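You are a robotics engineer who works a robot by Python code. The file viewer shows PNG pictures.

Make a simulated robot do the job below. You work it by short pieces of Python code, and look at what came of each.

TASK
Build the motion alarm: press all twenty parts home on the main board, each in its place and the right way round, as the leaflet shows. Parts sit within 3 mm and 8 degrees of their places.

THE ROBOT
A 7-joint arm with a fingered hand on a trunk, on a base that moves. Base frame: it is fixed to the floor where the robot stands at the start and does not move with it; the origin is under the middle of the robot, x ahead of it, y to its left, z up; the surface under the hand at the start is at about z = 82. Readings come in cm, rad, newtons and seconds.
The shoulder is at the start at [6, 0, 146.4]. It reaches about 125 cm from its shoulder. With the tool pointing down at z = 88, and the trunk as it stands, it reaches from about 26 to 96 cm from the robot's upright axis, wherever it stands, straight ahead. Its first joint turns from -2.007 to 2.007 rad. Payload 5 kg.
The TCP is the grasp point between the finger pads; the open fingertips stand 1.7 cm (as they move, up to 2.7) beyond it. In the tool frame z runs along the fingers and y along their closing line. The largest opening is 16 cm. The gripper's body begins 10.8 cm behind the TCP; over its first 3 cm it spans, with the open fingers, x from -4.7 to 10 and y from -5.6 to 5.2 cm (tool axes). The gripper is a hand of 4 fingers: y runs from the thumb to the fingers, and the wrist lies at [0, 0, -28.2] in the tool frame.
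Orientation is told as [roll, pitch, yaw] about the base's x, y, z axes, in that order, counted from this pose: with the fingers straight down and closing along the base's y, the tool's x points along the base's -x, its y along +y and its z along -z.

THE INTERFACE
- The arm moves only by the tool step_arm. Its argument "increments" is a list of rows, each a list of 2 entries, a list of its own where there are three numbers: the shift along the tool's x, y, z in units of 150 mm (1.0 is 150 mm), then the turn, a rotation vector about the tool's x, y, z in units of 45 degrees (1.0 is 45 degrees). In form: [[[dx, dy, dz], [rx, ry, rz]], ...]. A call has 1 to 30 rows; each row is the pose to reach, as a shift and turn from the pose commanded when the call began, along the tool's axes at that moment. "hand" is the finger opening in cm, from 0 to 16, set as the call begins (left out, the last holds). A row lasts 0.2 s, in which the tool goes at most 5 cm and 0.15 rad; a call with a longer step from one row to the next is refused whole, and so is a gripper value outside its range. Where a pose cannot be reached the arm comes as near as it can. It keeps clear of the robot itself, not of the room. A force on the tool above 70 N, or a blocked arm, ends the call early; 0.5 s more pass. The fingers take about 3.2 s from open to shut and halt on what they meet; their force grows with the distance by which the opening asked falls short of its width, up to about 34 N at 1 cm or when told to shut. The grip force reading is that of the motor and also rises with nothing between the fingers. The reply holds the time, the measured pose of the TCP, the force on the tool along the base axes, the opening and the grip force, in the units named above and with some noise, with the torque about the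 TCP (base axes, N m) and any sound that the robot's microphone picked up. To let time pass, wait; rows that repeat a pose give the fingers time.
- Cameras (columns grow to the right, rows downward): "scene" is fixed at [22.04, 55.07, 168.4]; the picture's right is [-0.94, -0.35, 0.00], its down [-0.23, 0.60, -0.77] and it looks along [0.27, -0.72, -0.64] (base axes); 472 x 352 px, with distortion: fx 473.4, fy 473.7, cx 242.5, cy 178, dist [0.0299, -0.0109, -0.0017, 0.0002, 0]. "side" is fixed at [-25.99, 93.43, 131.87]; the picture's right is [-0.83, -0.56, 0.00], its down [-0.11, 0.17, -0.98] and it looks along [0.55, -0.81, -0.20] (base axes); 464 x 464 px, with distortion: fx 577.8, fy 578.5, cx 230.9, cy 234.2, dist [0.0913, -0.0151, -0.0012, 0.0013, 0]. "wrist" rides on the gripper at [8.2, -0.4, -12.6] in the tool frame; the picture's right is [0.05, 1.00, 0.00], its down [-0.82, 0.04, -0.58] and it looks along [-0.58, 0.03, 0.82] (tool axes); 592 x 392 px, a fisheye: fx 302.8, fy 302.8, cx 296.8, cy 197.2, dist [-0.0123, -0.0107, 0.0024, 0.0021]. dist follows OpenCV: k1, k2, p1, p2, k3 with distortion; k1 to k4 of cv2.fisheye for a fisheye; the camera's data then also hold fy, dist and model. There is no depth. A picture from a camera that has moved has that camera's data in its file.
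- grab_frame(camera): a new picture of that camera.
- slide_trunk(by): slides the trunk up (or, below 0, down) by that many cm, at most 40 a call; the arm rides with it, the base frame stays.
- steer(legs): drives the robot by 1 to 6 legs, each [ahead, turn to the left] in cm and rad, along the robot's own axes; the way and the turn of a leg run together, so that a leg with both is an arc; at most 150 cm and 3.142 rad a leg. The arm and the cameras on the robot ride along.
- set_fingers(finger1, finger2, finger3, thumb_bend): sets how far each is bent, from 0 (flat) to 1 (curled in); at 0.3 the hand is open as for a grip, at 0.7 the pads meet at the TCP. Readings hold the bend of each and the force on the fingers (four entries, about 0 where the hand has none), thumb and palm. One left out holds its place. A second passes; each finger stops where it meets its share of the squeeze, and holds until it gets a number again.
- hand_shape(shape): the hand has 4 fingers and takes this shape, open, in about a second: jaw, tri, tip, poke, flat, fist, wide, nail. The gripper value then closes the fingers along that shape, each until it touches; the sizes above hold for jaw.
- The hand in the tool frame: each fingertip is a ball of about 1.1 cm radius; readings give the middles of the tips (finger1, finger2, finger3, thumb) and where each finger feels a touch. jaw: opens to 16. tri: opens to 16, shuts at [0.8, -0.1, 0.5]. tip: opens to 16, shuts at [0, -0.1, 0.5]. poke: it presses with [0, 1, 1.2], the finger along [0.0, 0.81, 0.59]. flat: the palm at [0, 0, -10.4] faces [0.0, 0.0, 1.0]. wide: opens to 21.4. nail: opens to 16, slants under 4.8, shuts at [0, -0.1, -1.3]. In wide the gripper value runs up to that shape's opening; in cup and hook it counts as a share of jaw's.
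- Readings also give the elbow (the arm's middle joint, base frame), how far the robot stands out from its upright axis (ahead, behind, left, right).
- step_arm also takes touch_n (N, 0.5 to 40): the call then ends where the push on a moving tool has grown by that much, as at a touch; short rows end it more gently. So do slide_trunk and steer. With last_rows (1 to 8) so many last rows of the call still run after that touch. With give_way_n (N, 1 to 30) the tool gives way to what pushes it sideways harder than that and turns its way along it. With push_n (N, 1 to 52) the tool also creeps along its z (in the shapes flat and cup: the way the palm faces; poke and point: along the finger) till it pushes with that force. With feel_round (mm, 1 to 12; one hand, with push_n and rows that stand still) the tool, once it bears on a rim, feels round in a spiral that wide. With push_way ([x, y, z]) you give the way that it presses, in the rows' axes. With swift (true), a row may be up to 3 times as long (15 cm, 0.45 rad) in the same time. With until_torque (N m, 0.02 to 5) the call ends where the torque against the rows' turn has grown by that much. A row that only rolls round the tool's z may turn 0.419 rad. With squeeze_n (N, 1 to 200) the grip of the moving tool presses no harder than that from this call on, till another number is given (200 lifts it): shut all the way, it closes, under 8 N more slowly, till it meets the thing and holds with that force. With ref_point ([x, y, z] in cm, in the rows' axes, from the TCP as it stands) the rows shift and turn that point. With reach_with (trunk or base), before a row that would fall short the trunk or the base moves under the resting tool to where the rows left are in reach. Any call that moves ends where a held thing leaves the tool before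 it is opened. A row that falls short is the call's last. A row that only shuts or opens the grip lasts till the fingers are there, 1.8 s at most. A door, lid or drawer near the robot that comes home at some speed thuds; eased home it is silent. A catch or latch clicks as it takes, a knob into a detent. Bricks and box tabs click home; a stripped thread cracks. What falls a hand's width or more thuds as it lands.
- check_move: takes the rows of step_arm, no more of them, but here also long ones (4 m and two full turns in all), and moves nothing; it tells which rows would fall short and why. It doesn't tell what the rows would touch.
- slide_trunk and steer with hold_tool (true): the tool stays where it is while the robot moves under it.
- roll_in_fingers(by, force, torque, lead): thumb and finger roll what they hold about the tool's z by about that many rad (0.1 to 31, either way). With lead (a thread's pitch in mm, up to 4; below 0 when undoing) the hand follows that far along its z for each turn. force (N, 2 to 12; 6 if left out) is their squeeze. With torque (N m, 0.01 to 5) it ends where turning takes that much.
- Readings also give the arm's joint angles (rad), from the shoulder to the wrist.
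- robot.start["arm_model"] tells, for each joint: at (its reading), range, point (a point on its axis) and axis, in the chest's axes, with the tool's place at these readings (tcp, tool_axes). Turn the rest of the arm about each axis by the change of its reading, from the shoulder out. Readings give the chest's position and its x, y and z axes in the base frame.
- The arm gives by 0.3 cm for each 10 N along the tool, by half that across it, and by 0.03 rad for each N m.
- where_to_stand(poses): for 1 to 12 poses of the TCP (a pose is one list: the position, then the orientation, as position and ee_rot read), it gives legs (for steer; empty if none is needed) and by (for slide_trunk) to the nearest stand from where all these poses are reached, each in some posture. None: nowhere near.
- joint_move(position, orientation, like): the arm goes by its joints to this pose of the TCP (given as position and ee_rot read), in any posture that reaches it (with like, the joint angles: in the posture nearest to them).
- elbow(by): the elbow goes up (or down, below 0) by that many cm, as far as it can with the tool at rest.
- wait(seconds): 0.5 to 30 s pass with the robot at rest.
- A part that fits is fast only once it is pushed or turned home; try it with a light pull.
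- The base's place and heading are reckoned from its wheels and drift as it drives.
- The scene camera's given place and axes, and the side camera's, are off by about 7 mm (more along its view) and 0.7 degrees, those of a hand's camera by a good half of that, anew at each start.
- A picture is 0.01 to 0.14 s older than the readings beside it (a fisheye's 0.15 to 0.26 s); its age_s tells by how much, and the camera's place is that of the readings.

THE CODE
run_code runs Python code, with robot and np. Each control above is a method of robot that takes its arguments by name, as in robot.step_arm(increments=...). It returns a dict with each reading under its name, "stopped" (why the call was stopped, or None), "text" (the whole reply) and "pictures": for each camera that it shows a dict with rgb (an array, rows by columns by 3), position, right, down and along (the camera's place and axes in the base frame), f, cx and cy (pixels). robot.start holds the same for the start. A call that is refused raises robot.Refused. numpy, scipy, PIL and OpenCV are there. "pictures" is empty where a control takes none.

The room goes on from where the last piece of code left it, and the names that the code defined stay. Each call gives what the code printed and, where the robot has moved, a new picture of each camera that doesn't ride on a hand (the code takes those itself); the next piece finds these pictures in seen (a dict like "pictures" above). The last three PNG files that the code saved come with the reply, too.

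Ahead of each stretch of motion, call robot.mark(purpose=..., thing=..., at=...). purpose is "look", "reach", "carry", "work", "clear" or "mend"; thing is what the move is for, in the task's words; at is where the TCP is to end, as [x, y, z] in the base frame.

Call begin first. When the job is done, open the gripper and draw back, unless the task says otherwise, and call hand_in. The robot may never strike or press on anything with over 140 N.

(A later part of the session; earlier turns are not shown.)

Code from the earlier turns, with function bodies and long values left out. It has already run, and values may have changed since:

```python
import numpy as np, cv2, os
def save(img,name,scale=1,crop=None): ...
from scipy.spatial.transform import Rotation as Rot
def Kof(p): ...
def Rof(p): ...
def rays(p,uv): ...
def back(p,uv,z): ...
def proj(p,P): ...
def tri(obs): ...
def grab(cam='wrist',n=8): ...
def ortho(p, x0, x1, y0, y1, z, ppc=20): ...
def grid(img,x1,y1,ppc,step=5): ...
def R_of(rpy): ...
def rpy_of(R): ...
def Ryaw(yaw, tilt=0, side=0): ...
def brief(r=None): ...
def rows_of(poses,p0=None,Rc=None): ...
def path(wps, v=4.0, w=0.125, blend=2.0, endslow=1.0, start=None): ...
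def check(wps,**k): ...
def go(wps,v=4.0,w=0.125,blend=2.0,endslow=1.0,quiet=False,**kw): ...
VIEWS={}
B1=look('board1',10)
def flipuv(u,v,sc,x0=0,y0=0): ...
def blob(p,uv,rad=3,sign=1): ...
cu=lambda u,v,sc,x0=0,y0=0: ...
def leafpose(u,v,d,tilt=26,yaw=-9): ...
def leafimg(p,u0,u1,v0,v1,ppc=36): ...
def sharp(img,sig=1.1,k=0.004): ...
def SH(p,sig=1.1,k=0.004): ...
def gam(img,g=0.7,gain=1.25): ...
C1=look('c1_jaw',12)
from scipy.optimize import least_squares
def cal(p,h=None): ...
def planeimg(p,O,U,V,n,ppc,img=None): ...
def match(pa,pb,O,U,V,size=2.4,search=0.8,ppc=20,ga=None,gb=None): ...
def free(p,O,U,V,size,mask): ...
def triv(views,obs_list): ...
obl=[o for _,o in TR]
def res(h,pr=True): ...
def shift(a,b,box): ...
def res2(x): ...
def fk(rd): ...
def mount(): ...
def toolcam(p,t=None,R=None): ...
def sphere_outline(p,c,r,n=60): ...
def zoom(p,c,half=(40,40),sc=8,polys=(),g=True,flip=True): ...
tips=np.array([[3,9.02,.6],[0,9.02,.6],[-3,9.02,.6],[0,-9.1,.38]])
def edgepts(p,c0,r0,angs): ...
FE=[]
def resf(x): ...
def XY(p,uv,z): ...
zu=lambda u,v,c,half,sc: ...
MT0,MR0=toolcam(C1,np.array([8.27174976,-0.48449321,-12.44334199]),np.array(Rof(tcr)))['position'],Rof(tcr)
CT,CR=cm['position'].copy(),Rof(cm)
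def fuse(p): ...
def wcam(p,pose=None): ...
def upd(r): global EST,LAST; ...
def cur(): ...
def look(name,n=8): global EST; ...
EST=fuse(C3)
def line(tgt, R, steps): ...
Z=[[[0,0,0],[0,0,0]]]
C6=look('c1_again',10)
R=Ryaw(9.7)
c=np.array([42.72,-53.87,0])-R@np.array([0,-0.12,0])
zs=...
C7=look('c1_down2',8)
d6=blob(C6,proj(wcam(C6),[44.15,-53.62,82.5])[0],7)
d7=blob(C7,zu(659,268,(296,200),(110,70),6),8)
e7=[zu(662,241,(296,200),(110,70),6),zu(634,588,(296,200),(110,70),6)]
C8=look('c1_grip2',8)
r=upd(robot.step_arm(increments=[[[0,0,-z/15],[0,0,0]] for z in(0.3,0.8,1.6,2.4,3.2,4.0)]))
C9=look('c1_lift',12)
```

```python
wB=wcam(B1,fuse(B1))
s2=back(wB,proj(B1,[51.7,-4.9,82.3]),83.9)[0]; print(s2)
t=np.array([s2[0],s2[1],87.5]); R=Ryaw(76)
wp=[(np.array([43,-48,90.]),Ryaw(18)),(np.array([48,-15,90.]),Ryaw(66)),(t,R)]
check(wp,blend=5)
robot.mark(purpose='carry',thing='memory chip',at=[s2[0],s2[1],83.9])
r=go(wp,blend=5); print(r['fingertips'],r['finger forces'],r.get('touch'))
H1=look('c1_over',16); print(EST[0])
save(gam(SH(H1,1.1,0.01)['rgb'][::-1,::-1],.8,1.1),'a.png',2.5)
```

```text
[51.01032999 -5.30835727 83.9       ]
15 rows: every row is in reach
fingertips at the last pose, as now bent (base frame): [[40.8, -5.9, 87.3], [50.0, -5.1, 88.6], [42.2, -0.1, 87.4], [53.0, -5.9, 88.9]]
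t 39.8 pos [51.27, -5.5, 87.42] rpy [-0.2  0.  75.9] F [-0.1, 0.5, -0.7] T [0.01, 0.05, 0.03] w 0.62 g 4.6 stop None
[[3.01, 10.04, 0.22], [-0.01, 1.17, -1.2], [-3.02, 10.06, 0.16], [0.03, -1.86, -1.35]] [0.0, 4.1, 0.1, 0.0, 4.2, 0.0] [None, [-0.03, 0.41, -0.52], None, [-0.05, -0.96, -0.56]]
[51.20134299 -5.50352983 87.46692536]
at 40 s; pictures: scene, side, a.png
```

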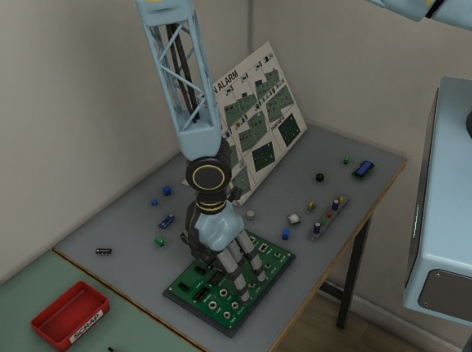

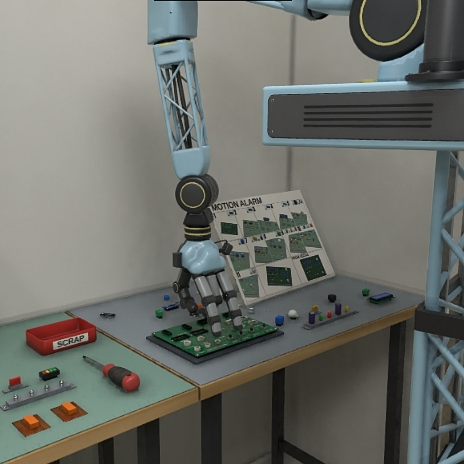

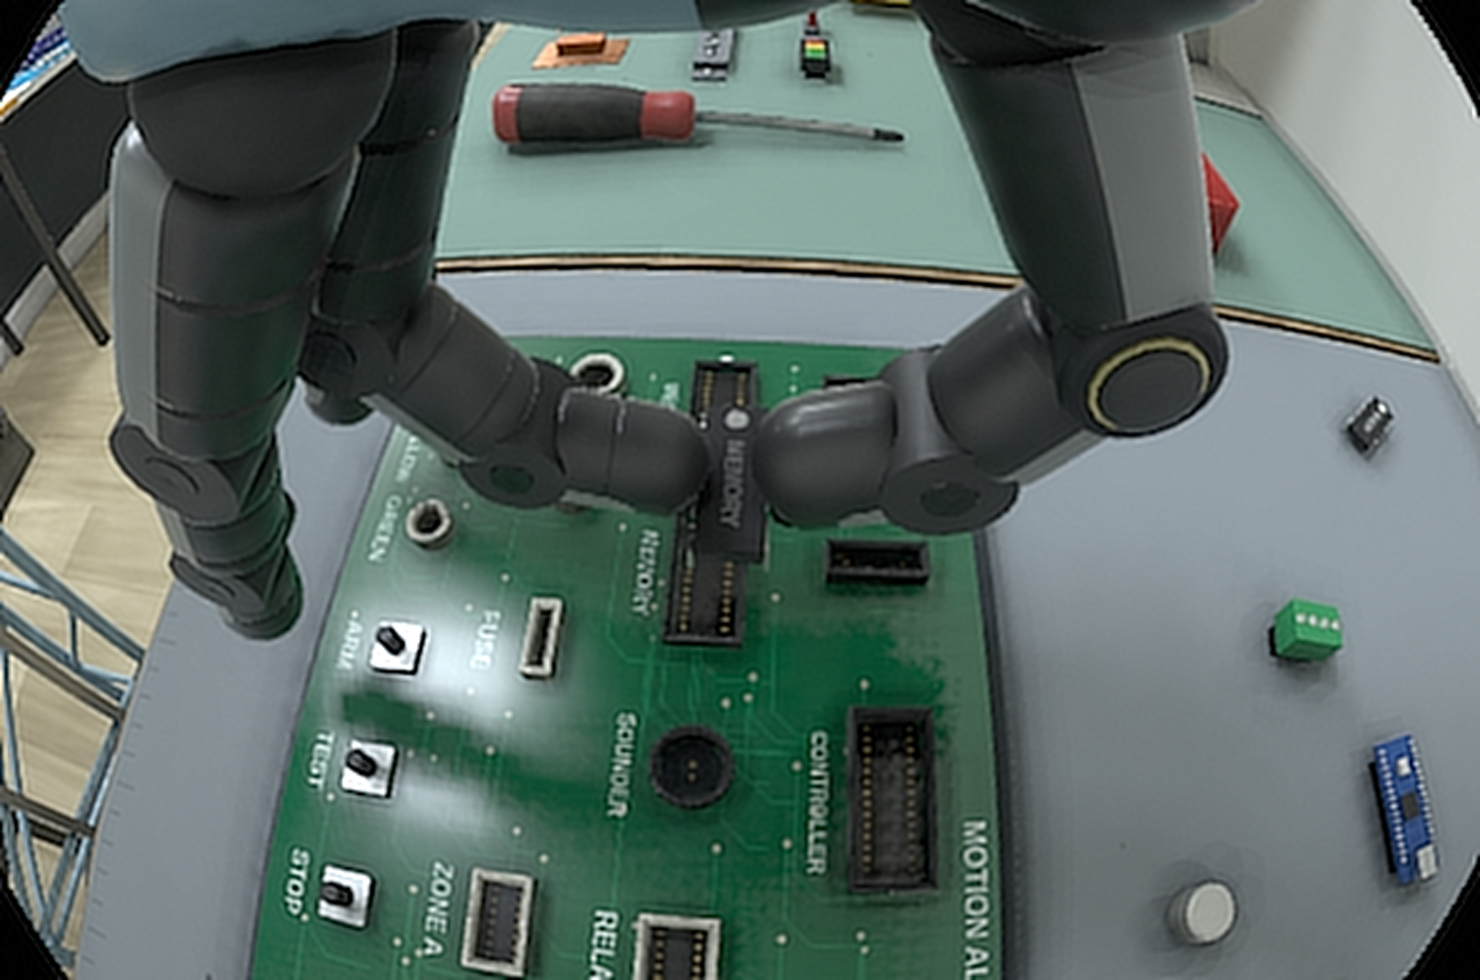

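```python
BYAW=-14.0; BO=np.array([49.0,-9.3,83.4])
def baxes(): 
    a=np.radians(BYAW); return np.array([np.sin(a),-np.cos(a),0]),np.array([np.cos(a),np.sin(a),0])
def bw(u,v,h=0):
    U,V=baxes(); return BO+np.multiply.outer(u,U)+np.multiply.outer(v,V)+np.multiply.outer(h+0*np.asarray(u),[0,0,1.])
def wb(P):
    U,V=baxes(); d=np.array(P)-BO; return np.stack([d@U,d@V,d[...,2]],-1)
def bimg(p,u0,u1,v0,v1,h=0,ppc=50,img=None):
    us=u0+(np.arange(int(round((u1-u0)*ppc)))+.5)/ppc; vs=v1-(np.arange(int(round((v1-v0)*ppc)))+.5)/ppc
    U,V=np.meshgrid(us,vs); uv=proj(p,bw(U.ravel(),V.ravel(),h)).reshape(U.shape+(2,)).astype(np.float32)
    return cv2.remap(p['rgb'].astype(np.float32) if img is None else img,uv[...,0],uv[...,1],cv2.INTER_CUBIC)
def bgrid(img,u0,v1,ppc,step=1):
    img=np.ascontiguousarray(img.clip(0,255).astype(np.uint8)); H,Wd=img.shape[:2]
    for u in np.arange(np.ceil(u0/step)*step,u0+Wd/ppc,step):
        x=int(round((u-u0)*ppc)); cv2.line(img,(x,0),(x,8),(255,255,0),1); cv2.putText(img,'%g'%round(u,2),(x-10,22),0,.42,(255,255,0),1)
    for v in np.arange(np.floor(v1/step)*step,v1-H/ppc,-step):
        y=int(round((v1-v)*ppc)); cv2.line(img,(0,y),(8,y),(255,255,0),1); cv2.putText(img,'%g'%round(v,2),(10,y+4),0,.42,(255,255,0),1)
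    return img
B1['pose']=fuse(B1)
sB=SH(B1,1.1,0.006); sH=SH(H1,1.1,0.006)
save(bgrid(gam(bimg(wcam(sB),-14,14,-10,10,0,50).clip(0,255),.75,1.15),-14,10,50),'a.png')
save(bgrid(gam(bimg(wcam(sH),-14,14,-10,10,0,50).clip(0,255),.75,1.15),-14,10,50),'b.png')
```

```text
at 40 s; pictures: a.png, b.png
```

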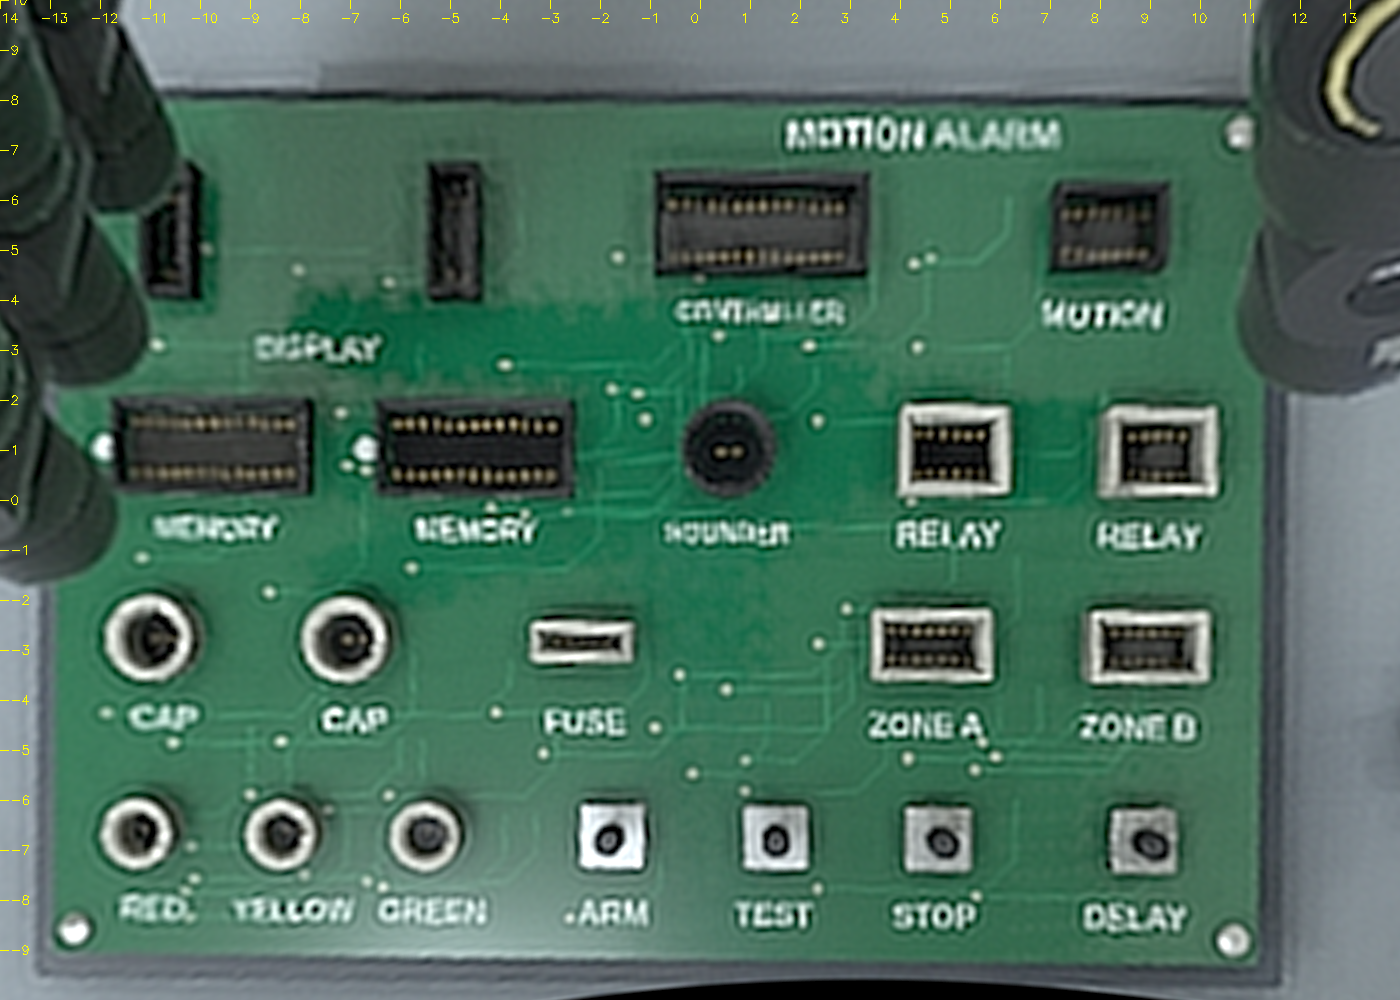

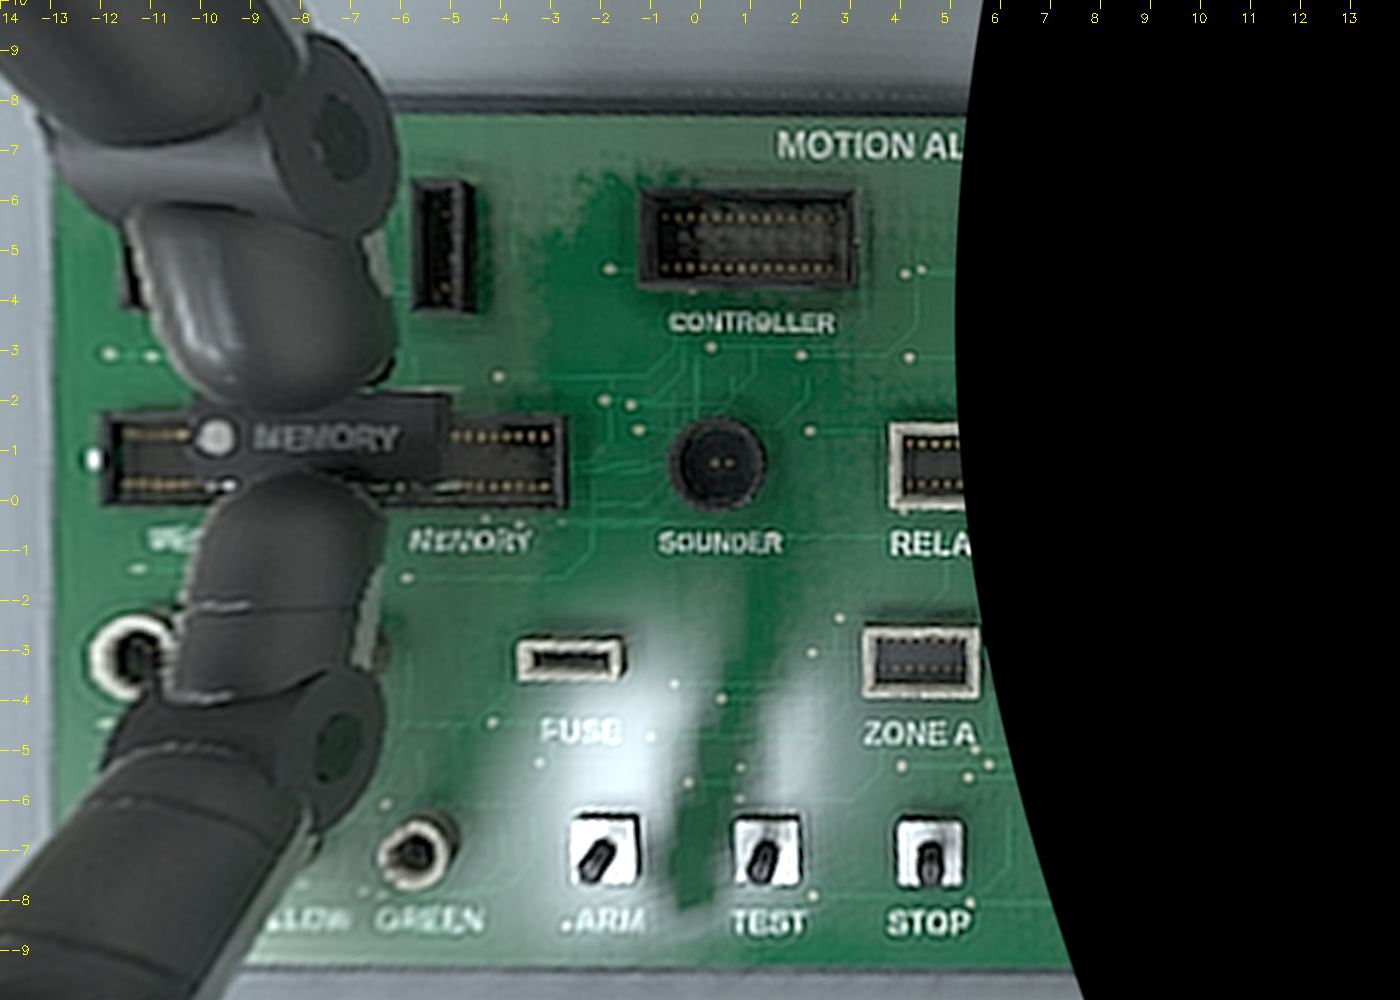

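```python
dots_px=[(618,257),(914,263),(931,258),(298,269),(389,282),(157,345),(505,365),(718,336),(809,346),(917,347),(612,389),(638,394),(645,419),(818,421),(341,412),(142,558),(269,592),(412,568),(847,609),(818,643),(679,674),(726,689),(496,712),(655,727),(106,712),(173,743),(281,741),(544,753),(692,773),(745,760),(745,791),(908,758),(975,770),(996,757),(250,794),(389,795),(818,888),(976,896),(191,846)]
DOT=np.array([((x+.5)/50-14,10-(y+.5)/50) for x,y in dots_px])
def dogimg(p):
    g=(p['rgb'][...,0]*.6+p['rgb'][...,1]*.3+p['rgb'][...,2]*.1).astype(np.float32)
    return cv2.GaussianBlur(g,(0,0),0.6)-cv2.GaussianBlur(g,(0,0),2.0)
def findpeak(D,uv,rad):
    x,y=int(round(uv[0])),int(round(uv[1]))
    if x<rad+6 or y<rad+6 or x>591-rad-6 or y>391-rad-6: return None
    a=D[y-rad:y+rad+1,x-rad:x+rad+1]; j,i=np.unravel_index(a.argmax(),a.shape)
    if i in(0,2*rad) or j in(0,2*rad): return None
    x+=i-rad;y+=j-rad;c=D[y,x]
    if c<2.5: return None
    hx=D[y,x+1]+D[y,x-1]-2*c;hy=D[y+1,x]+D[y-1,x]-2*c;hxy=(D[y+1,x+1]+D[y-1,x-1]-D[y+1,x-1]-D[y-1,x+1])/4
    ev=np.linalg.eigvalsh(-np.array([[hx,hxy],[hxy,hy]]))
    if ev[0]<0.35*ev[1]: return None
    d=-np.linalg.solve([[hx,hxy],[hxy,hy]],[(D[y,x+1]-D[y,x-1])/2,(D[y+1,x]-D[y-1,x])/2])
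    return np.array([x,y])+d
def finddots(p,cam,off=(0,0),rad=2,mask=None):
    D=dogimg(p); uv=proj(cam,bw(DOT[:,0]+off[0],DOT[:,1]+off[1])); o={}
    for i,q in enumerate(uv):
        f=findpeak(D,q,rad)
        if f is not None and (mask is None or not mask[int(f[1]),int(f[0])]): o[i]=f
    return o
DOBS={'board1':finddots(B1,wcam(B1)),'c1_over':finddots(H1,wcam(H1),(-.14,-.2))}
print({k:len(v) for k,v in DOBS.items()})
ids=sorted(DOBS['board1'])
def posed(pose,d): return pose[0]+d[:3],Rot.from_rotvec(d[3:]).as_matrix()@pose[1]
def camof(p,pose,ct,cr):
    q=dict(p); q['position']=pose[0]+pose[1]@ct; q['right'],q['down'],q['along']=cr@pose[1].T; return q
for k in ['leafA','leafB','c1_jaw']: VIEWS[k]['pose']=fuse(VIEWS[k])
CT0,CR0=np.array([8.27,-.48,-12.44]),MR0.copy()
def runBA(keys,useleaf=True):
    allk=list(keys)+(['leafA','leafB','c1_jaw'] if useleaf else [])
    def unpack(x):
        ct=CT0+x[:3]; cr=Rot.from_rotvec(x[3:6]).as_matrix()@CR0
        return ct,cr,{k:camof(VIEWS[k],posed(VIEWS[k]['pose'],x[9+6*i:15+6*i]),ct,cr) for i,k in enumerate(allk)}
    def pts(x,cams):
        S_=np.zeros((len(DOT),3));W_=np.zeros(len(DOT));per={}
        for k in keys:
            ii=list(DOBS[k]);X=back(cams[k],[DOBS[k][i] for i in ii],x[8]);per[k]=(ii,X);S_[ii]+=X;W_[ii]+=1
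        M=S_/np.maximum(W_,1)[:,None];return M,W_,per
    def f(x):
        ct,cr,cams=unpack(x);o=[]
        M,W_,per=pts(x,cams)
        for k,(ii,X) in per.items(): o.append((X-M[ii])[:,:2].ravel()/0.012)
        if useleaf:
            _,e=triv({k:cams[k] for k in allk[-3:]},obl);o.append(np.concatenate([v.ravel() for v in e.values()])/0.15)
        q=camof(C1,(np.zeros(3),np.eye(3)),ct,cr)
        for i,(c,E) in enumerate(zip(tips,FE)):
            d=rays(q,E);v=c-q['position'];o.append((np.linalg.norm(v-(d@v)[:,None]*d,axis=1)-x[6+(i==3)])/0.12)
        d=x[9:].reshape(-1,6)
        return np.r_[np.concatenate(o),x[:3]/0.3,x[3:6]/0.005,(x[6:8]-1.1)/0.2,(d[:,:3]/0.05).ravel(),(d[:,3:]/0.0015).ravel()]
    x0=np.r_[np.zeros(6),1.02,1.22,83.4,np.zeros(6*len(allk))]
    sol=least_squares(f,x0,loss='soft_l1',f_scale=1.5,x_scale=[1,1,1,.02,.02,.02,1,1,1]+[1,1,1,.02,.02,.02]*len(allk))
    ct,cr,cams=unpack(sol.x);M,W_,per=pts(sol.x,cams)
    sd=np.sqrt(np.diag(np.linalg.inv(sol.jac.T@sol.jac)))
    print('ct',ct.round(3),'rot',sol.x[3:6].round(4),'radii',sol.x[6:8].round(2),'z',sol.x[8].round(3),'sd',sd[:9].round(3))
    for i,k in enumerate(allk): print(k,sol.x[9+6*i:15+6*i].round(3),(np.median(np.linalg.norm(per[k][1]-M[per[k][0]],axis=1)).round(3),len(per[k][0])) if k in per else '')
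    return ct,cr,cams,M,W_,per,sol.x[8],{k:posed(VIEWS[k]['pose'],sol.x[9+6*i:15+6*i]) for i,k in enumerate(allk)}
ct,cr,cams,M,W_,per,zb,poses=runBA(['board1','c1_over'])
print(CT)
```

```text
{'board1': 39, 'c1_over': 30}
ct [  8.615  -0.734 -12.499] rot [-0.0008 -0.0015 -0.0052] radii [1.05 1.29] z 83.965 sd [0.053 0.055 0.092 0.002 0.002 0.002 0.053 0.071 0.309]
board1 [-0.017  0.009 -0.113  0.     0.     0.002] (np.float64(0.003), 39)
c1_over [ 0.017 -0.009  0.113  0.001  0.001 -0.002] (np.float64(0.005), 30)
leafA [-0.017 -0.007  0.047 -0.    -0.    -0.001] 
leafB [ 0.026  0.065  0.008  0.     0.    -0.   ] 
c1_jaw [-0.009 -0.05  -0.062  0.     0.     0.   ] 
[  8.62628702  -0.68195517 -12.61617776]
at 40 s; pictures: none, as the robot has not moved
```

```python
import inspect
ZPRIOR=[83.2,0.1]
def runBA(keys,useleaf=True):
    allk=list(keys)+(['leafA','leafB','c1_jaw'] if useleaf else [])
    def unpack(x):
        ct=CT0+x[:3]; cr=Rot.from_rotvec(x[3:6]).as_matrix()@CR0
        return ct,cr,{k:camof(VIEWS[k],posed(VIEWS[k]['pose'],x[9+6*i:15+6*i]),ct,cr) for i,k in enumerate(allk)}
    def pts(x,cams):
        S_=np.zeros((len(DOT),3));W_=np.zeros(len(DOT));per={}
        for k in keys:
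            ii=list(DOBS[k]);X=back(cams[k],[DOBS[k][i] for i in ii],x[8]);per[k]=(ii,X);S_[ii]+=X;W_[ii]+=1
        M=S_/np.maximum(W_,1)[:,None];return M,W_,per
    def f(x):
        ct,cr,cams=unpack(x);o=[]
        M,W_,per=pts(x,cams)
        for k,(ii,X) in per.items(): o.append((X-M[ii])[:,:2].ravel()/0.008*17/np.linalg.norm(X-cams[k]['position'],axis=1).repeat(2))
        if useleaf:
            _,e=triv({k:cams[k] for k in allk[-3:]},obl);o.append(np.concatenate([v.ravel() for v in e.values()])/0.15)
        q=camof(C1,(np.zeros(3),np.eye(3)),ct,cr)
        for i,(c,E) in enumerate(zip(tips,FE)):
            d=rays(q,E);v=c-q['position'];o.append((np.linalg.norm(v-(d@v)[:,None]*d,axis=1)-x[6+(i==3)])/0.12)
        d=x[9:].reshape(-1,6)
        return np.r_[np.concatenate(o),x[:3]/0.3,x[3:6]/0.005,(x[6:8]-1.1)/0.2,(x[8]-ZPRIOR[0])/ZPRIOR[1],(d[:,:3]/0.05).ravel(),(d[:,3:]/0.0015).ravel()]
    x0=np.r_[np.zeros(6),1.02,1.22,83.3,np.zeros(6*len(allk))]
    sol=least_squares(f,x0,loss='soft_l1',f_scale=3,x_scale=[1,1,1,.02,.02,.02,1,1,1]+[1,1,1,.02,.02,.02]*len(allk))
    ct,cr,cams=unpack(sol.x);M,W_,per=pts(sol.x,cams)
    sd=np.sqrt(np.diag(np.linalg.inv(sol.jac.T@sol.jac)))
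    print('ct',ct.round(3),'rot',sol.x[3:6].round(4),'radii',sol.x[6:8].round(2),'z',sol.x[8].round(3),'sd',sd[:9].round(3))
    for i,k in enumerate(allk): print(k,sol.x[9+6*i:15+6*i].round(3),(np.median(np.linalg.norm(per[k][1]-M[per[k][0]],axis=1)).round(3),len(per[k][0])) if k in per else '')
    return ct,cr,cams,M,W_,per,sol.x[8],{k:posed(VIEWS[k]['pose'],sol.x[9+6*i:15+6*i]) for i,k in enumerate(allk)}
ct,cr,cams,M,W_,per,zb,poses=runBA(['board1','c1_over'])
CT,CR=ct,cr; BO[2]=zb; DOTW=M.copy(); DOT=wb(M)[:,:2]
for k in poses: VIEWS[k]['pose']=poses[k]
sB['pose']=B1['pose']; sH['pose']=H1['pose']; EST=H1['pose']
ims=[bgrid(gam(bimg(wcam(s_),-13,-1,-1,3,0.45,115).clip(0,255),.55,1.3),-13,3,115,.5) for s_ in(sB,sH)]
save(np.vstack(ims),'a.png')
save(np.hstack([zoom(SH(p,1.1,0.006),np.array([299,196]),(32,45),11) for p in(C9,H1)]),'b.png')
```

```text
ct [  8.674  -0.782 -12.442] rot [-0.0009 -0.0021 -0.0056] radii [1.12 1.33] z 83.252 sd [0.046 0.052 0.085 0.001 0.002 0.002 0.047 0.066 0.096]
board1 [-0.038  0.066 -0.06   0.001  0.001  0.002] (np.float64(0.003), 39)
c1_over [ 0.038 -0.066  0.045  0.002  0.    -0.002] (np.float64(0.006), 30)
leafA [-0.022 -0.009  0.06  -0.    -0.    -0.001] 
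leafB [ 0.019  0.055  0.01   0.     0.001 -0.   ] 
c1_jaw [ 0.003 -0.044 -0.073 -0.     0.001  0.001]
at 40 s; pictures: a.png, b.png
```

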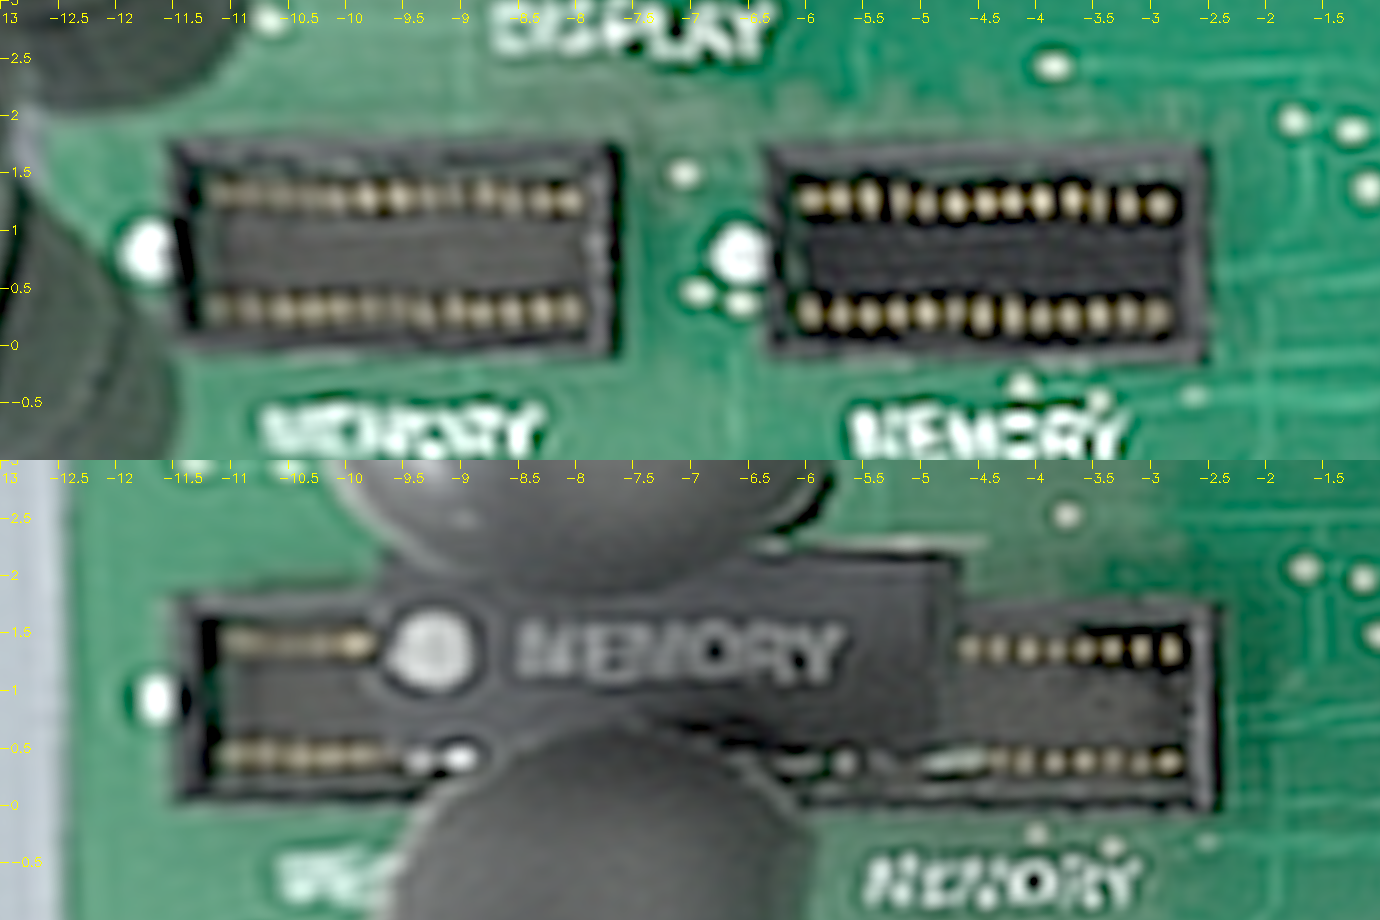

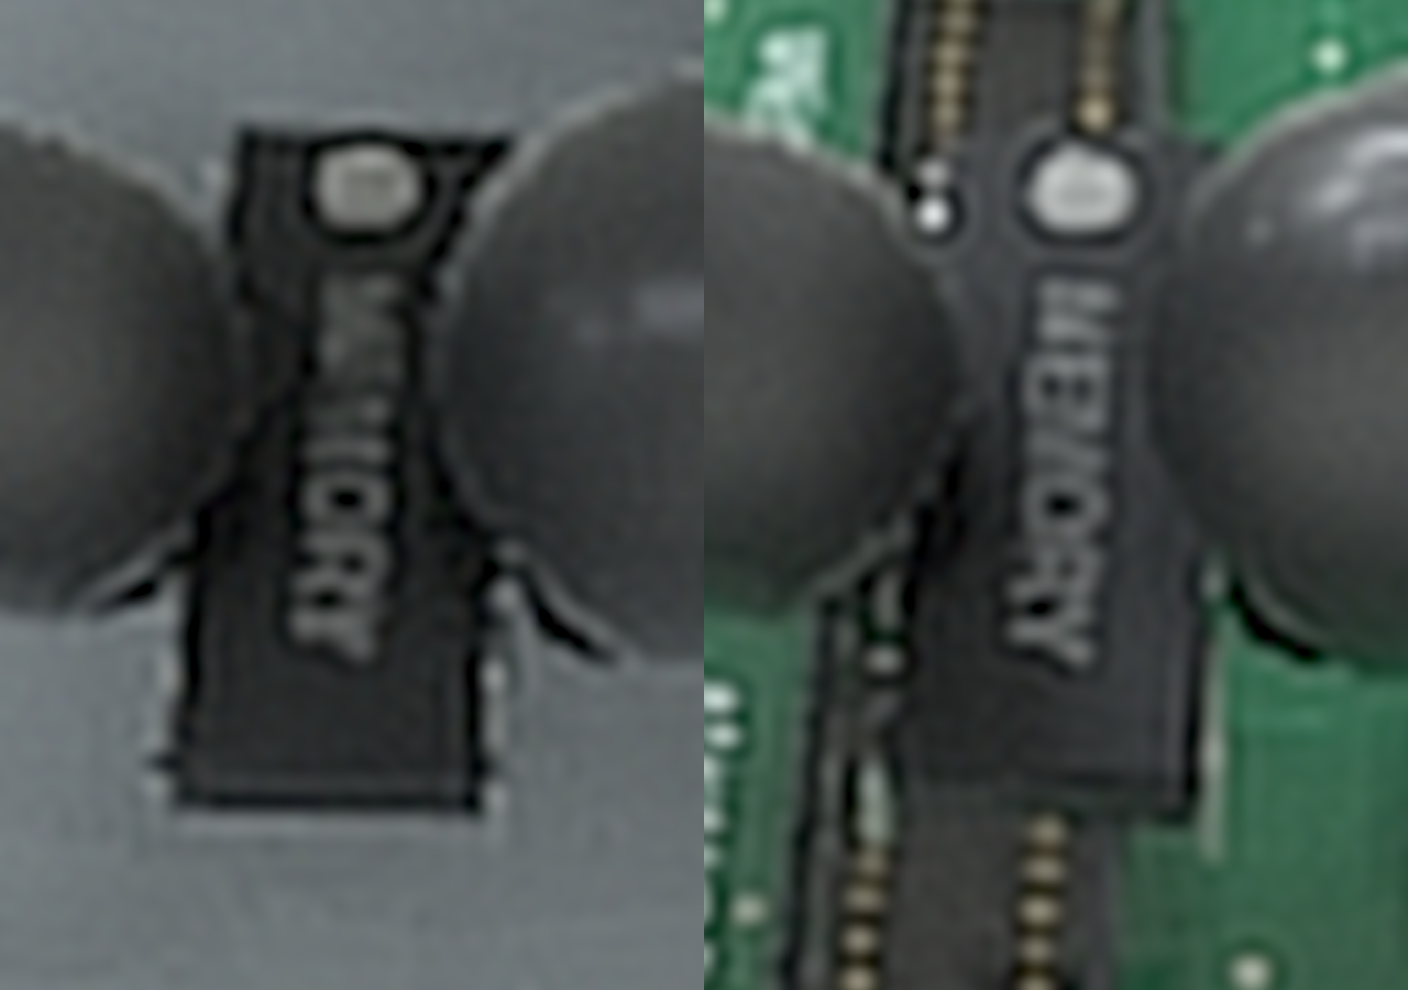

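```python
cB=wcam(B1)
scr=back(cB,[blob(B1,flipuv(298,872,2.5),4),blob(B1,flipuv(1077,937,2.5),4),blob(B1,flipuv(1067,417,2.5),3)],BO[2]+0.12)
print(scr,np.degrees(np.arctan2(*(scr[0]-scr[1])[1::-1]))-90,np.degrees(np.arctan2(*(scr[2]-scr[1])[1::-1])),np.linalg.norm(scr[0]-scr[1]),np.linalg.norm(scr[2]-scr[1]))
BYAW=np.degrees(np.arctan2(*(scr[0]-scr[1])[1::-1]))-90; BO[:2]=((scr[0]+scr[2])/2)[:2]; DOT=wb(DOTW)[:,:2]; print(BO,BYAW)
def two(u0,u1,v0,v1,h,ppc,views=None,g=.6):
    return np.vstack([bgrid(gam(bimg(wcam(s_),u0,u1,v0,v1,h,ppc).clip(0,255),g,1.2),u0,v1,ppc,.5) for s_ in (views or(sB,sH))])
save(two(-6.5,6.5,0,3.5,0.0,110),'a.png')
save(two(-6.5,6.5,4.5,8,0.0,110),'b.png')
save(two(-6.5,7.5,-7.5,-1,0.0,100),'c.png')
```

```text
[[ 43.50367806   4.91719519  83.37167428]
 [ 37.81901516 -17.30181187  83.37167428]
 [ 53.28873914 -21.30909903  83.37167428]] -14.351100911261199 -14.522717275768708 22.93468262529609 15.980322593585088
[48.3962086  -8.19595192 83.25167428] -14.351100911261199
at 40 s; pictures: a.png, b.png, c.png
```

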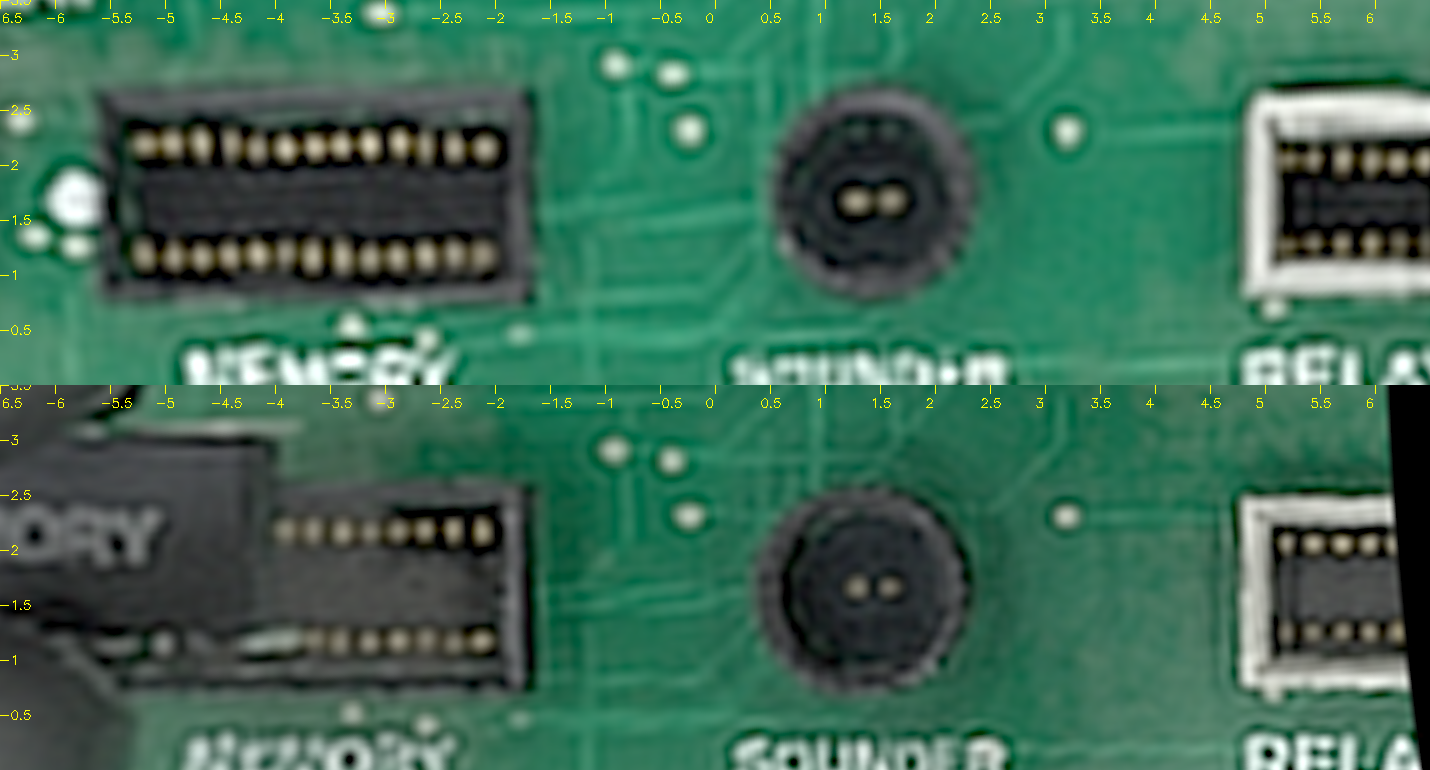

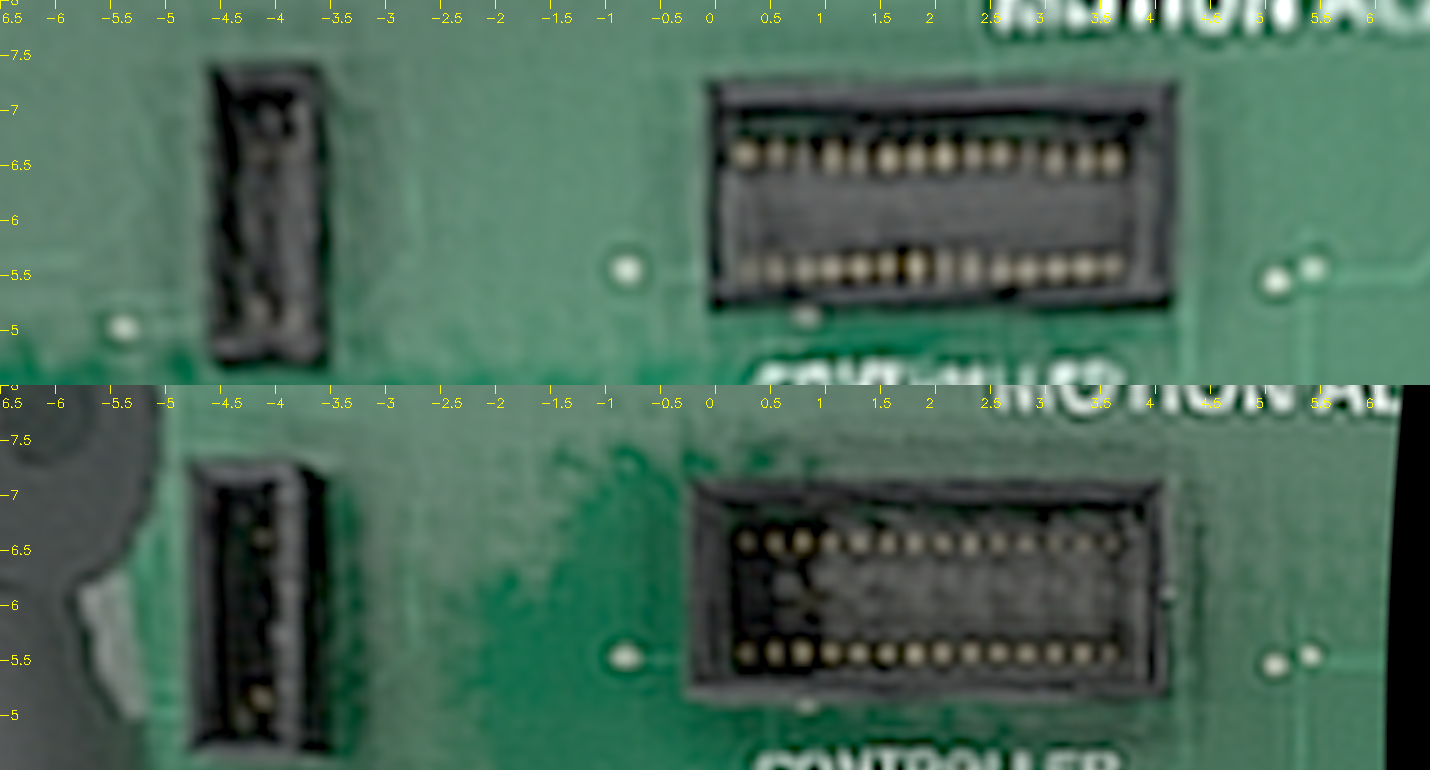

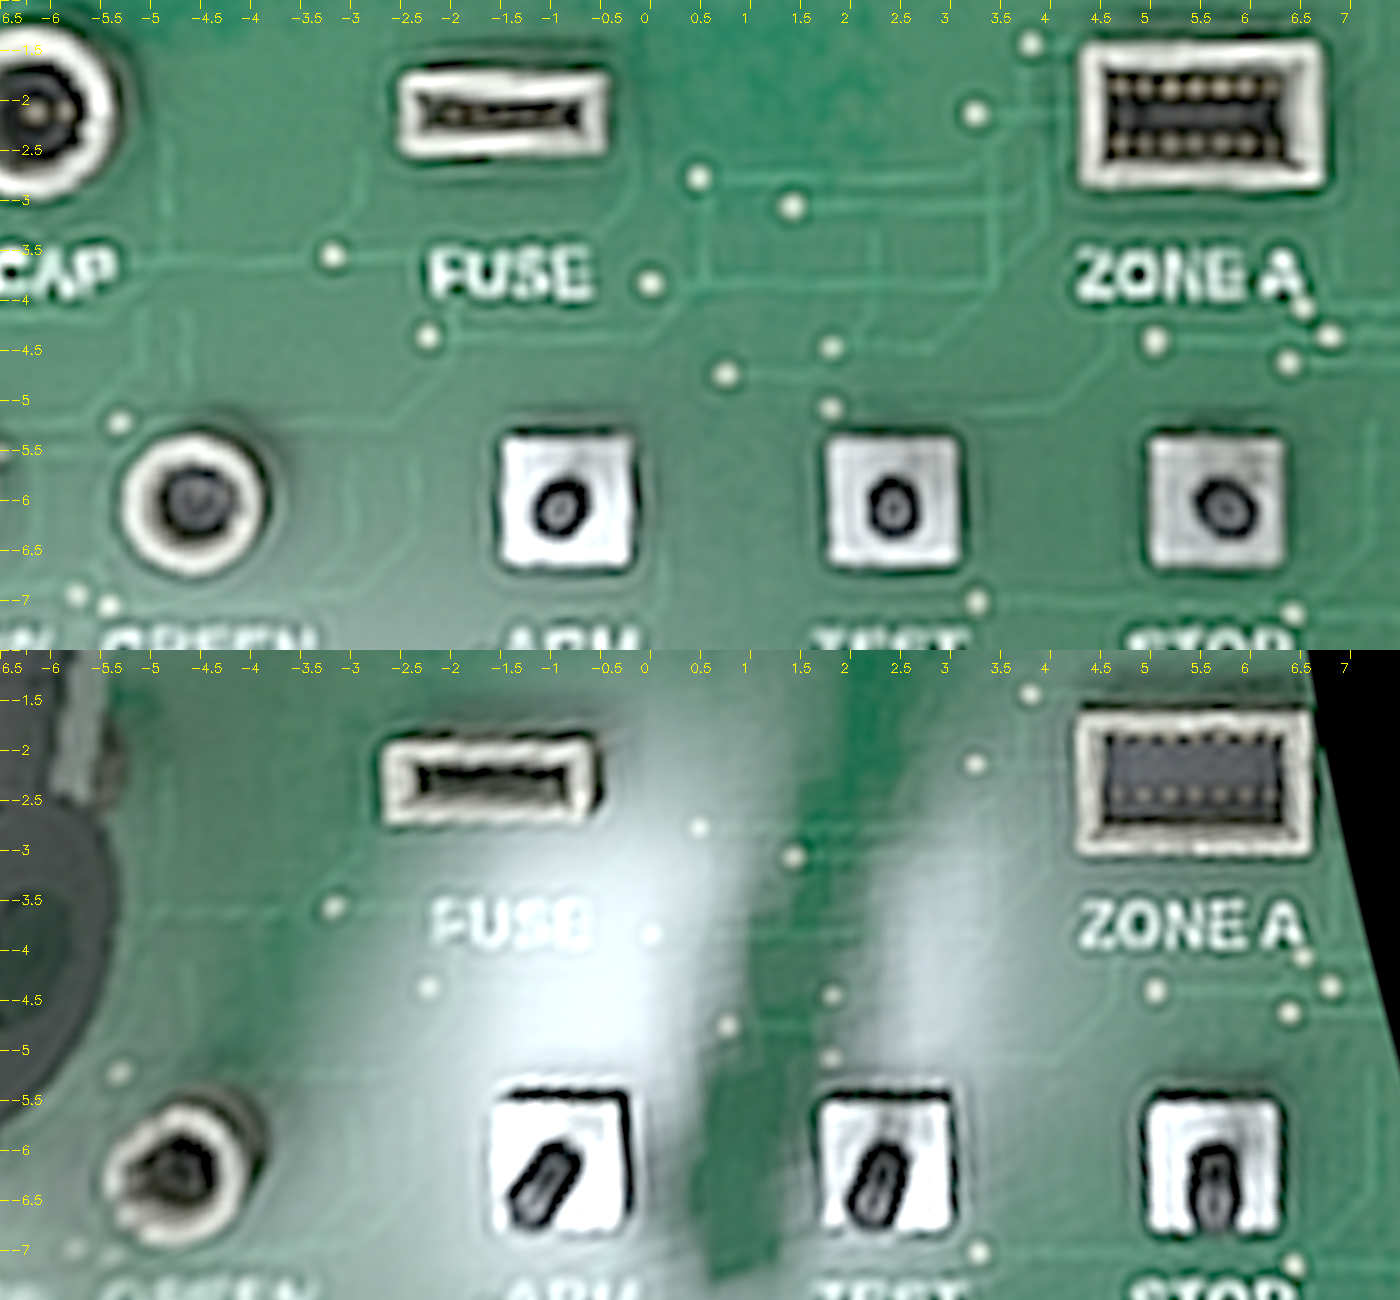

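```python
def tcam(p): return camof(p,(np.zeros(3),np.eye(3)),CT,CR)
def tback(p,uv,z): return back(tcam(p),uv,z)
zz=lambda u,v:zu(u,v,(299,196),(32,45),11)
d9=np.array(blob(C9,zz(366,187),8)); dH=np.array(blob(H1,zz(1082-704,190),8)); print(dH-d9)
for zt in(-.9,-.76,-.6):
    P=tback(H1,np.array([zz(240,128),zz(178,770),zz(482,772),zz(366,187),zz(378,128)])+dH-d9,zt)
    near=(P[1]+P[2])/2; far=P[4]; ax=far-near
    print(zt,'ctr',((near+far)/2).round(2),'L',np.linalg.norm(ax).round(2),'W',np.linalg.norm(P[1]-P[2]).round(2),'ang',np.degrees(np.arctan2(ax[1],-ax[0])).round(1),np.degrees(np.arctan2((P[0]-P[1])[1],-(P[0]-P[1])[0])).round(1),np.degrees(np.arctan2((P[3]-near)[1],-(P[3]-near)[0])).round(1),'dot',P[3].round(2))
```

```text
[ -6.48513888 -14.1611938 ]
-0.9 ctr [ 1.05 -0.57 -0.9 ] L 3.21 W 1.19 ang -1.2 -0.9 -0.6 dot [-0.22 -0.56 -0.9 ]
-0.76 ctr [ 0.96 -0.57 -0.76] L 3.25 W 1.2 ang -1.2 -0.9 -0.6 dot [-0.33 -0.56 -0.76]
-0.6 ctr [ 0.85 -0.56 -0.6 ] L 3.29 W 1.22 ang -1.2 -0.9 -0.6 dot [-0.45 -0.56 -0.6 ]
at 40 s; pictures: none, as the robot has not moved
```

```python
def spot(p,uv,rad=9,score=None,frac=.5,show=False):
    im=p['rgb'].astype(np.float32); g=im.mean(2) if score is None else score(im).astype(np.float32)
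    n=2*rad+1; sc=8; a=cv2.resize(cv2.getRectSubPix(g,(n,n),(float(uv[0]),float(uv[1]))),None,fx=sc,fy=sc,interpolation=cv2.INTER_CUBIC)
    c=n*sc//2; hi=a[c-8:c+8,c-8:c+8].max(); lo=np.percentile(a,20); m=(a>lo+(hi-lo)*frac).astype(np.uint8)
    _,lab=cv2.connectedComponents(m); yy,xx=np.nonzero(lab==lab[c,c])
    return np.array([uv[0]+((xx.mean()+.5)/sc-.5-rad),uv[1]+((yy.mean()+.5)/sc-.5-rad)])
d9=spot(C9,zz(366,187),7); dH=spot(H1,zz(1082-704,190),7); print(dH-d9,d9,zz(366,187))
for zt in(-.9,-.76,-.6):
    P=tback(H1,np.array([zz(240,128),zz(178,770),zz(482,772),d9,zz(378,128)])+dH-d9,zt)
    near=(P[1]+P[2])/2; far=P[4]; ax=far-near
    print(zt,'ctr',((near+far)/2).round(2),'L',np.linalg.norm(ax).round(2),'W',np.linalg.norm(P[1]-P[2]).round(2),'ang',np.degrees(np.arctan2(ax[1],-ax[0])).round(1),np.degrees(np.arctan2((P[0]-P[1])[1],-(P[0]-P[1])[0])).round(1),np.degrees(np.arctan2((P[3]-near)[1],-(P[3]-near)[0])).round(1),'dot',P[3].round(2))
```

```text
[-1.02851263 -0.54858604] [297.75145635 224.30047998] (297.72727272727275, 224.0)
-0.9 ctr [ 0.28 -0.28 -0.9 ] L 3.41 W 1.22 ang -0.6 -0.1 0.1 dot [-1.08 -0.26 -0.9 ]
-0.76 ctr [ 0.18 -0.28 -0.76] L 3.45 W 1.23 ang -0.6 -0.1 0.1 dot [-1.2  -0.25 -0.76]
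-0.6 ctr [ 0.07 -0.27 -0.6 ] L 3.5 W 1.25 ang -0.6 -0.1 0.1 dot [-1.34 -0.24 -0.6 ]
at 40 s; pictures: none, as the robot has not moved
```

```python
def locate(p,name=None,mask=None,verbose=True):
    # refine the tool pose of this picture against the board's printed dots
    pose0=p['pose']; D=dogimg(p); cam=wcam(p,pose0); P=bw(DOT[:,0],DOT[:,1]); uv=proj(cam,P)
    best=None
    for dx in range(-7,8):
        for dy in range(-7,8):
            q=(uv+[dx,dy]).round().astype(int); ok=(q[:,0]>3)&(q[:,0]<588)&(q[:,1]>3)&(q[:,1]<388)
            s_=np.clip(D[q[ok,1],q[ok,0]],0,8).sum()
            if best is None or s_>best[0]: best=(s_,dx,dy)
    ob={}
    for i,q in enumerate(uv+best[1:]):
        f=findpeak(D,q,3)
        if f is not None: ob[i]=f
    for it,thr in enumerate((1.2,0.6,0.6)):
        ii=list(ob); U_=np.array([ob[i] for i in ii])
        f=lambda d:np.r_[(proj(wcam(p,posed(pose0,d)),P[ii])-U_).ravel()/0.2,d[:3]/0.08,d[3:]/0.002]
        sol=least_squares(f,np.zeros(6),loss='soft_l1',x_scale=[1,1,1,.02,.02,.02])
        e=np.linalg.norm(f(sol.x)[:-6].reshape(-1,2),axis=1)*.2
        ob={i:ob[i] for i,x in zip(ii,e) if x<thr}
    global EST
    p['pose0']=pose0; p['pose']=posed(pose0,sol.x); EST=p['pose']
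    if name: DOBS[name]=ob
    if verbose: print('located with',len(ob),'dots, err',np.median(e).round(2),'shift',sol.x[:3].round(2),sol.x[3:].round(4),'tcp uvh',wb(EST[0]).round(2),'rpy',np.degrees(rpy_of(EST[1])).round(2))
    return p
def aim(uv,h,off,yaw):
    R=Ryaw(yaw); c=bw(uv[0],uv[1],h); t=c-R@np.array([off[0],off[1],0]); return t,R
SOCK={'mem2':(-3.64,1.68)}
t,R=aim(SOCK['mem2'],1.85,(0.15,-0.28),BYAW+90+.3)
r=go([(t,R)],v=1.2)
r=upd(robot.set_fingers(finger1=0.0,finger3=0.0)); brief(); print(r['fingertips'],r['finger forces'],r.get('touch'),r['bend'])
H2=locate(look('c1_over2',12),'c1_over2'); print(wb(t))
dH2=spot(H2,dH,7); print(dH2-dH)
save(zoom(SH(H2,1.1,0.008),np.array([296,180]),(110,70),6),'a.png')
```

```text
t 41.3 pos [50.67, -4.66, 85.05] rpy [ 0.3  0.2 75.9] F [-0.8, -0.9, -0.3] T [0.02, 0.0, -0.01] w 0.62 g 5.3 stop None
t 42.2 pos [50.69, -4.66, 85.05] rpy [ 0.3  0.2 75.9] F [-0.2, -0.3, -1.0] T [-0.03, 0.0, -0.06] w 11.69 g 4.0 stop None
[[2.96, 10.89, -0.28], [-0.01, 1.17, -1.2], [-3.02, 10.95, -0.24], [0.03, -1.86, -1.35]] [0.1, 4.0, 0.0, 0.1, 4.0, 0.0] [None, [0.06, 0.3, -0.45], None, [0.03, -0.96, -0.49]] [0.15, 0.74, 0.15, 0.58]
located with 24 dots, err 0.15 shift [-0.01 -0.05 -0.08] [ 0.0024 -0.0035  0.0026] tcp uvh [-4.    1.29  1.74] rpy [1.700e-01 4.000e-02 7.602e+01]
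[-3.78853187  1.39921844  1.85      ]
[-0.62576116 -0.89428281]
at 42 s; pictures: scene, side, a.png
```

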